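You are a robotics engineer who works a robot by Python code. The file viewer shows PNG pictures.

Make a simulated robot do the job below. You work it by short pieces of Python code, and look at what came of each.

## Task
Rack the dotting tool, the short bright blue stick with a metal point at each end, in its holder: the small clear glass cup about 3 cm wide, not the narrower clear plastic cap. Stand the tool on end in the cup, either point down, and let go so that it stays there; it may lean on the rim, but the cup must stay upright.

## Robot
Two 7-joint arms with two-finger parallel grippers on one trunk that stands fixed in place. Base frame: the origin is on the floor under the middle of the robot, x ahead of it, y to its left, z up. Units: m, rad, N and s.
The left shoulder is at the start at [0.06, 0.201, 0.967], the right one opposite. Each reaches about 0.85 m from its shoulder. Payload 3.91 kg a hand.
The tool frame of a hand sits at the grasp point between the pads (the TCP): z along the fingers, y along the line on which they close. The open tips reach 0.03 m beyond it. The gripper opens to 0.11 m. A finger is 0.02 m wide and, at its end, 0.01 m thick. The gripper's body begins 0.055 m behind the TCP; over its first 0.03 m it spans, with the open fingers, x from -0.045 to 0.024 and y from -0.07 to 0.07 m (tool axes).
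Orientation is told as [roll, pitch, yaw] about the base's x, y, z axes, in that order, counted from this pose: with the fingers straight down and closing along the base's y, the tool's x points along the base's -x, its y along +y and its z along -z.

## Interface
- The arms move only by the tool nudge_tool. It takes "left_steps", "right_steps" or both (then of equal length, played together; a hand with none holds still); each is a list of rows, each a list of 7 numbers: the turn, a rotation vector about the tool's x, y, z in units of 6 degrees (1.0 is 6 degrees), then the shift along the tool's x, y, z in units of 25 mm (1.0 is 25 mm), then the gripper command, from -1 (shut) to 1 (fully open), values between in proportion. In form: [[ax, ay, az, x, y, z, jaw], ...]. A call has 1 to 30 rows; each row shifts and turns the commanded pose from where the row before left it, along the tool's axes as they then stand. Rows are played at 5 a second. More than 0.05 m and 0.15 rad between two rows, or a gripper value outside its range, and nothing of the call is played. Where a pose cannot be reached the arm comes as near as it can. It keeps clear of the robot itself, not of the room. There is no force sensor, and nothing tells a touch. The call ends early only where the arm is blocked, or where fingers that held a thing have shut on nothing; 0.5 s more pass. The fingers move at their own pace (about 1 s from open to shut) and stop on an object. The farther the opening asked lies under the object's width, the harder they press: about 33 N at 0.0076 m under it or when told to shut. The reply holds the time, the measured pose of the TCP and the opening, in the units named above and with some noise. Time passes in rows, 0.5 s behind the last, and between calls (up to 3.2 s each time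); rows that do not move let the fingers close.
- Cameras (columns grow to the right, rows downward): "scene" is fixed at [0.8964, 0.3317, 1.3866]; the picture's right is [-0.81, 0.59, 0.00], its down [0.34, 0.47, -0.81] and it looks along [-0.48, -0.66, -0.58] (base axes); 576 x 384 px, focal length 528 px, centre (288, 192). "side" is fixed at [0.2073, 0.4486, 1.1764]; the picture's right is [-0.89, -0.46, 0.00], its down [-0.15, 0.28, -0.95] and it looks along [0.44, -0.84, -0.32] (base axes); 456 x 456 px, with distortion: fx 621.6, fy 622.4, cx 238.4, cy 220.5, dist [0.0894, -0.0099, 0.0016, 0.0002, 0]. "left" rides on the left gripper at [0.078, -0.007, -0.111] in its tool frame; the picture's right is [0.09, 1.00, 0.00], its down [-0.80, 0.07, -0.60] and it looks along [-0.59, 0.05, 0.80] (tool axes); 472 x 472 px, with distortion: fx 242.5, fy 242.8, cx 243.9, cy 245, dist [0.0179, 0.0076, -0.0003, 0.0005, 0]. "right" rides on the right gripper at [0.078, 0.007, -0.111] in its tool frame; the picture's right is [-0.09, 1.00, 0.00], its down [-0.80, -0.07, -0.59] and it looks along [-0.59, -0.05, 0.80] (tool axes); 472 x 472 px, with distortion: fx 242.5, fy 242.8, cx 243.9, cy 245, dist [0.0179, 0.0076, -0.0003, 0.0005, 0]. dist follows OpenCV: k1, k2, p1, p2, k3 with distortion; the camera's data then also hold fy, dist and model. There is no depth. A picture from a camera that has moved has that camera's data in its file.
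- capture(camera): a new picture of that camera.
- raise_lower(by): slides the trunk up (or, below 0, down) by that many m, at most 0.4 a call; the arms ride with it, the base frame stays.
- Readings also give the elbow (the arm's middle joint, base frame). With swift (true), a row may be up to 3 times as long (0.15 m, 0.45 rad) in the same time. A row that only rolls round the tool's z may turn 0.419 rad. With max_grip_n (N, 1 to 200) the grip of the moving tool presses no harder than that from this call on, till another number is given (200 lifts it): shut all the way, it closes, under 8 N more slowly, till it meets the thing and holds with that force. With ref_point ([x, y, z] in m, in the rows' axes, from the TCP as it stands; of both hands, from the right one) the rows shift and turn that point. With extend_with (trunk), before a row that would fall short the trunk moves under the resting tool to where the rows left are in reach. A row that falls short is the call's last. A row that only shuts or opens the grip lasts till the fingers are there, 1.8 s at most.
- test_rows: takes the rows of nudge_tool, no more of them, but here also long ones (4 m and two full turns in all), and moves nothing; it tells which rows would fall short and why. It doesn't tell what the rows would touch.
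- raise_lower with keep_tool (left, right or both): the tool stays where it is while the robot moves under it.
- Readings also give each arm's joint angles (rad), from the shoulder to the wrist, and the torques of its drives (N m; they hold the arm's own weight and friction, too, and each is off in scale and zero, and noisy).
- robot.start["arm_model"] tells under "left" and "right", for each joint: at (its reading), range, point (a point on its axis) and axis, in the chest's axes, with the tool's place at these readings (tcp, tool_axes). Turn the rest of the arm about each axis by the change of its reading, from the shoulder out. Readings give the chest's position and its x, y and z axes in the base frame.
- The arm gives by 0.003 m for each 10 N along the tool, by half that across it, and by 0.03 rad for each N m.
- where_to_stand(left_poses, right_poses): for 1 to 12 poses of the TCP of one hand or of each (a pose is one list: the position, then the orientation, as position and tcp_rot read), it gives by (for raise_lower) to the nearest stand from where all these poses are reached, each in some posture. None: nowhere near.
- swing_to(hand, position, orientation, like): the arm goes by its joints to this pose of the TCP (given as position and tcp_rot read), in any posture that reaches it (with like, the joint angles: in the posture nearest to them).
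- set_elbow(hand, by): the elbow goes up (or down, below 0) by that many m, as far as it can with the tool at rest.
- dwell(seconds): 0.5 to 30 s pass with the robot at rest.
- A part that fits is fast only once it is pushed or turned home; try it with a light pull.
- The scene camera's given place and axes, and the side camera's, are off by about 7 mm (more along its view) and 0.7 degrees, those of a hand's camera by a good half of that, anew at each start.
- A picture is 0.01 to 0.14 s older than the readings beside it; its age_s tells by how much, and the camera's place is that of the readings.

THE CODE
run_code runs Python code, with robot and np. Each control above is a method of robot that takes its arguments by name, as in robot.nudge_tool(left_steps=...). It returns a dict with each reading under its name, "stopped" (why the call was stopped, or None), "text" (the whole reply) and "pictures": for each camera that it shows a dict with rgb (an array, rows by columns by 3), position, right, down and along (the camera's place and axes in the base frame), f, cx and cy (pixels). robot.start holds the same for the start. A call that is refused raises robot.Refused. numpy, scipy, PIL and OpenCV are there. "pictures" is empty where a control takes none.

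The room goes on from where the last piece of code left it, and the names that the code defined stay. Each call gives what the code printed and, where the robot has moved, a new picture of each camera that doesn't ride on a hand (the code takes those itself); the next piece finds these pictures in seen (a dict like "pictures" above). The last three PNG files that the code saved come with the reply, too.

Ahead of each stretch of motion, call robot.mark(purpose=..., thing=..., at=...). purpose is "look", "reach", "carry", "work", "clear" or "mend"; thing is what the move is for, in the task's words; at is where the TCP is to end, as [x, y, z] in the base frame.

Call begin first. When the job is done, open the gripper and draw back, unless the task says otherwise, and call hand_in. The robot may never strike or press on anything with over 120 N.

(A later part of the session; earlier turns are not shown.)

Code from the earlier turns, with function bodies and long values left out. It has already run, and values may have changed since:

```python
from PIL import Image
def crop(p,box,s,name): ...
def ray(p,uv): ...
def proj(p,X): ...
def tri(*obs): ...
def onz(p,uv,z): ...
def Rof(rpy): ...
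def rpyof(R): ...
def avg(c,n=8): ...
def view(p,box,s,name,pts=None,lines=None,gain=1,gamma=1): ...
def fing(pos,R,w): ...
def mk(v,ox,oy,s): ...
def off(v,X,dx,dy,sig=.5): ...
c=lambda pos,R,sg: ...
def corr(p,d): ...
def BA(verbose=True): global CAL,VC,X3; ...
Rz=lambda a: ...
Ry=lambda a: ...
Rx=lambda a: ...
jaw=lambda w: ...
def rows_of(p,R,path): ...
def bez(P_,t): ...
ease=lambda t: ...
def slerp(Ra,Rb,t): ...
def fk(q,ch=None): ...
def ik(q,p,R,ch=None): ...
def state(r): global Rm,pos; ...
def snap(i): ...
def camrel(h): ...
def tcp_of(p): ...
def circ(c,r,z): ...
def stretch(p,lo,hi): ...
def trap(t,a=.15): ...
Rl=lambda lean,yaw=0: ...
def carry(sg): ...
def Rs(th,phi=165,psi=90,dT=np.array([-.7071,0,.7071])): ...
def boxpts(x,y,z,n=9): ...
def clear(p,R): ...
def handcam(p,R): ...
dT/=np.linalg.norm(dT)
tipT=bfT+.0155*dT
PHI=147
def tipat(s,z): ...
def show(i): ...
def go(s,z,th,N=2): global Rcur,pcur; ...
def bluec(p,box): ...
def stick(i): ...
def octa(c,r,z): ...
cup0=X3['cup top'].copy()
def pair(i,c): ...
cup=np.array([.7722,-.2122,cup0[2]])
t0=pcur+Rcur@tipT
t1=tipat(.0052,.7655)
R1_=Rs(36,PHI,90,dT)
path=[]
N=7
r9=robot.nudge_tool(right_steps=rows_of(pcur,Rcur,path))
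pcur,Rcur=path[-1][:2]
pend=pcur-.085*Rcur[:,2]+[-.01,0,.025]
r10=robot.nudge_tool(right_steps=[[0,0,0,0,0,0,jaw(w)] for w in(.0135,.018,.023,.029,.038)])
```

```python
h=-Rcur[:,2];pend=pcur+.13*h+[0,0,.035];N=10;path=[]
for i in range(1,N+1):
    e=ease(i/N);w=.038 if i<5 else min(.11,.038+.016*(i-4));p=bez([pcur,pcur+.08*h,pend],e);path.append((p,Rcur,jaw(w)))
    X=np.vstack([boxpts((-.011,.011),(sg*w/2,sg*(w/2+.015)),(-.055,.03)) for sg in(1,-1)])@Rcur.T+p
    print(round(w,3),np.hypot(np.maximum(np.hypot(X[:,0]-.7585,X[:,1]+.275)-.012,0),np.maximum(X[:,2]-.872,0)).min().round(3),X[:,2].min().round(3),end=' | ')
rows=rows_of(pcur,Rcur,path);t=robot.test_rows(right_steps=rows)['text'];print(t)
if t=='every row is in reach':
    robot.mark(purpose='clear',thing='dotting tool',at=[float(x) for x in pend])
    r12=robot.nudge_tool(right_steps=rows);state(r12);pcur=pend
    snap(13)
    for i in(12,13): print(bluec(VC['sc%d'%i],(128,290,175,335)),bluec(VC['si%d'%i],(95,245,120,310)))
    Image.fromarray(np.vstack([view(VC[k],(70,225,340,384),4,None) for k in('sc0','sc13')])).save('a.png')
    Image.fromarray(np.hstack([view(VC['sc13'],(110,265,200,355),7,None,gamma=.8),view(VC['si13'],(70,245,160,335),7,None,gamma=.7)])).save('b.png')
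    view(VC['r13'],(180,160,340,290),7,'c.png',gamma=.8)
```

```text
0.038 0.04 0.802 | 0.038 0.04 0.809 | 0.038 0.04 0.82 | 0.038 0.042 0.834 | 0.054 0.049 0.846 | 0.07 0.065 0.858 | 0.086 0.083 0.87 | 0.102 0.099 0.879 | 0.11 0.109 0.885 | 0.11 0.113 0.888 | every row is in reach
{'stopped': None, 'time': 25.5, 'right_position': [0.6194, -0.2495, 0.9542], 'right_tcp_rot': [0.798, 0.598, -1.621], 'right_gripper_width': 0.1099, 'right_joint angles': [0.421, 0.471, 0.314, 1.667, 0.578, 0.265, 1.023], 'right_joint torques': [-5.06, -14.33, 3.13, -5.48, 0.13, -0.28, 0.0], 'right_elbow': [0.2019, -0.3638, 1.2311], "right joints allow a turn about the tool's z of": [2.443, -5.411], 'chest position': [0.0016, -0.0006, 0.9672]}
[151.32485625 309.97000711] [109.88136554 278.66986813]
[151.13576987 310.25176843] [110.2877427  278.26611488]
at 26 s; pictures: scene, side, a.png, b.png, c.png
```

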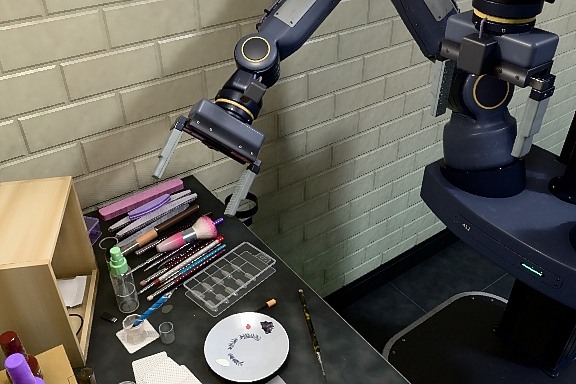

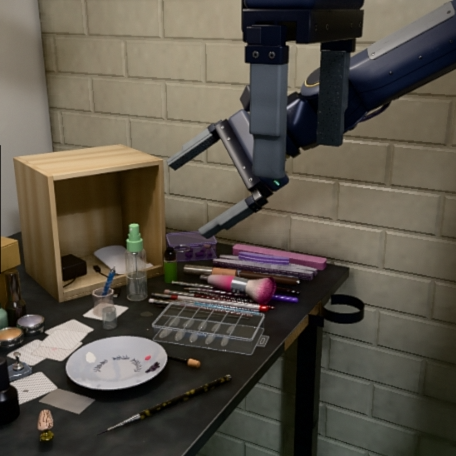

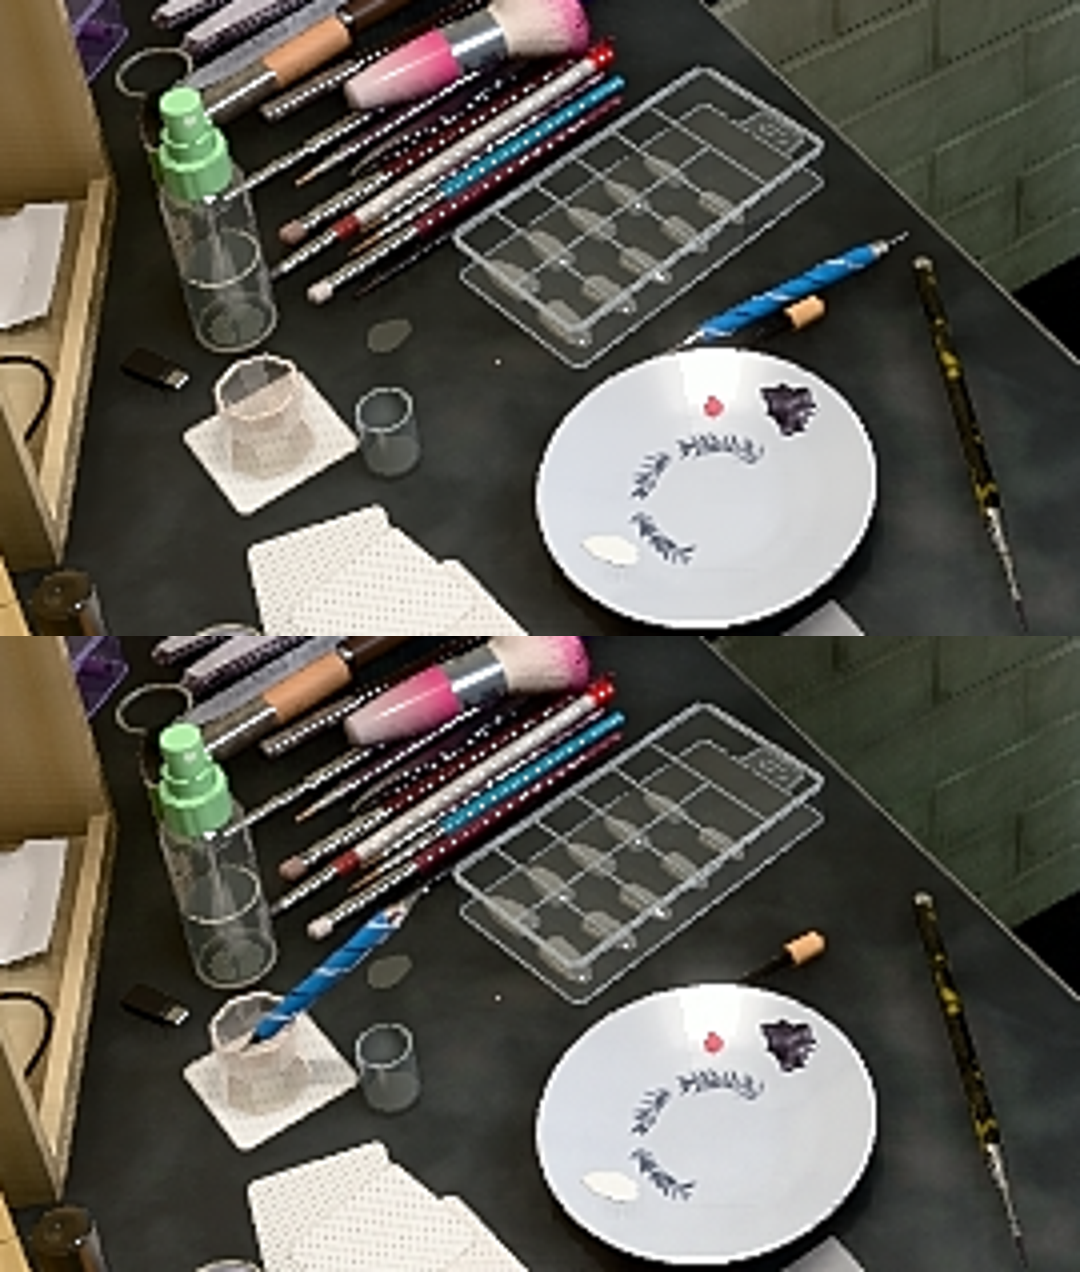

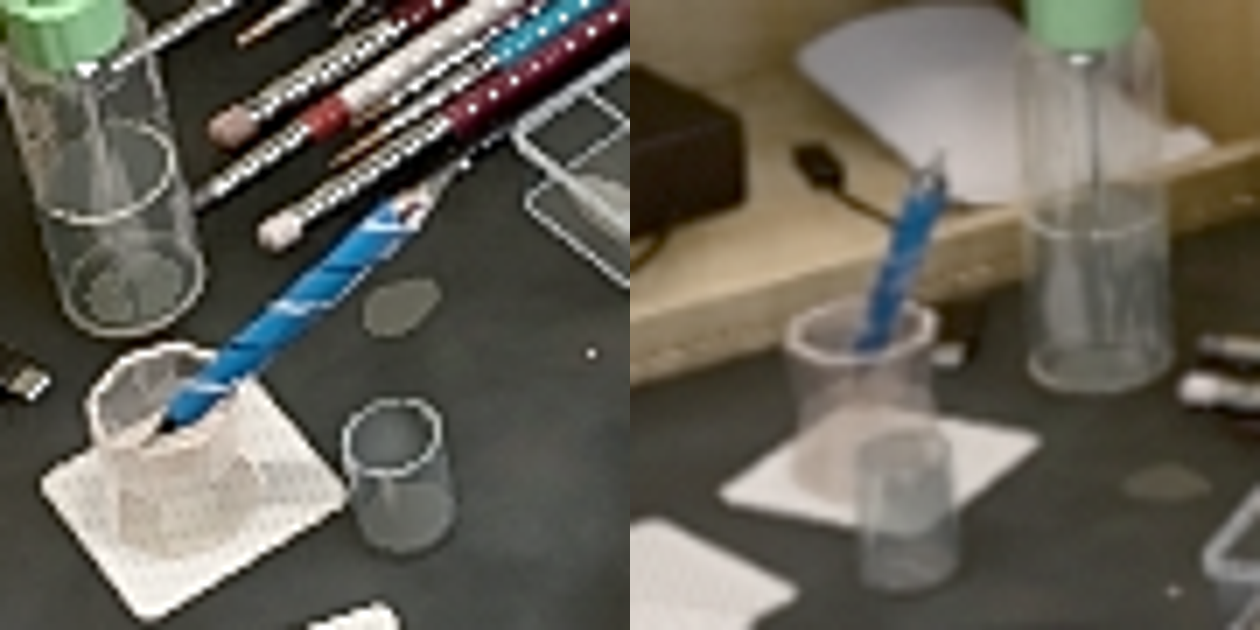

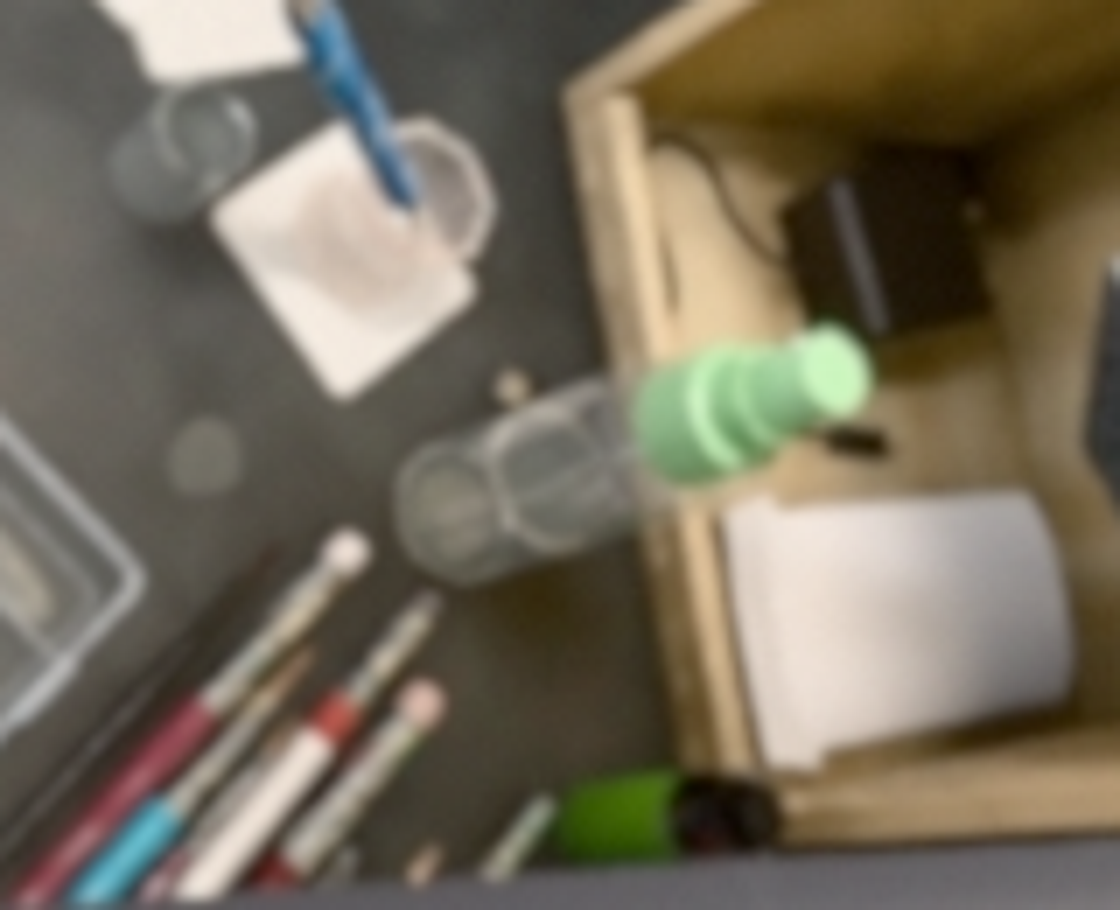

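```python
a=lambda x,y:(VC['sc13'],(110+x/7,265+y/7));b=lambda x,y:(VC['si13'],(70+(x-630)/7,245+y/7))
top=tri(a(400,215),b(927,195));bot=tri(a(172,418),b(868,352),(VC['r13'],(180+406/7,160+200/7)))
d=top[0]-bot[0];d/=np.linalg.norm(d);print(top,bot,np.degrees(np.arccos(d[2])),'point rel. rim centre',bot[0]-.0155*d-cup)
```

```text
(array([ 0.7257, -0.1797,  0.8351]), [0.0005, 0.0005]) (array([ 0.7703, -0.2108,  0.7772]), [0.0009, 0.0011, 0.0011]) 43.20041665452305 point rel. rim centre [ 0.0068035  -0.00466903 -0.01651218]
at 26 s; pictures: none, as the robot has not moved
```

Request:
hand_in()

```text
Handed in.
```

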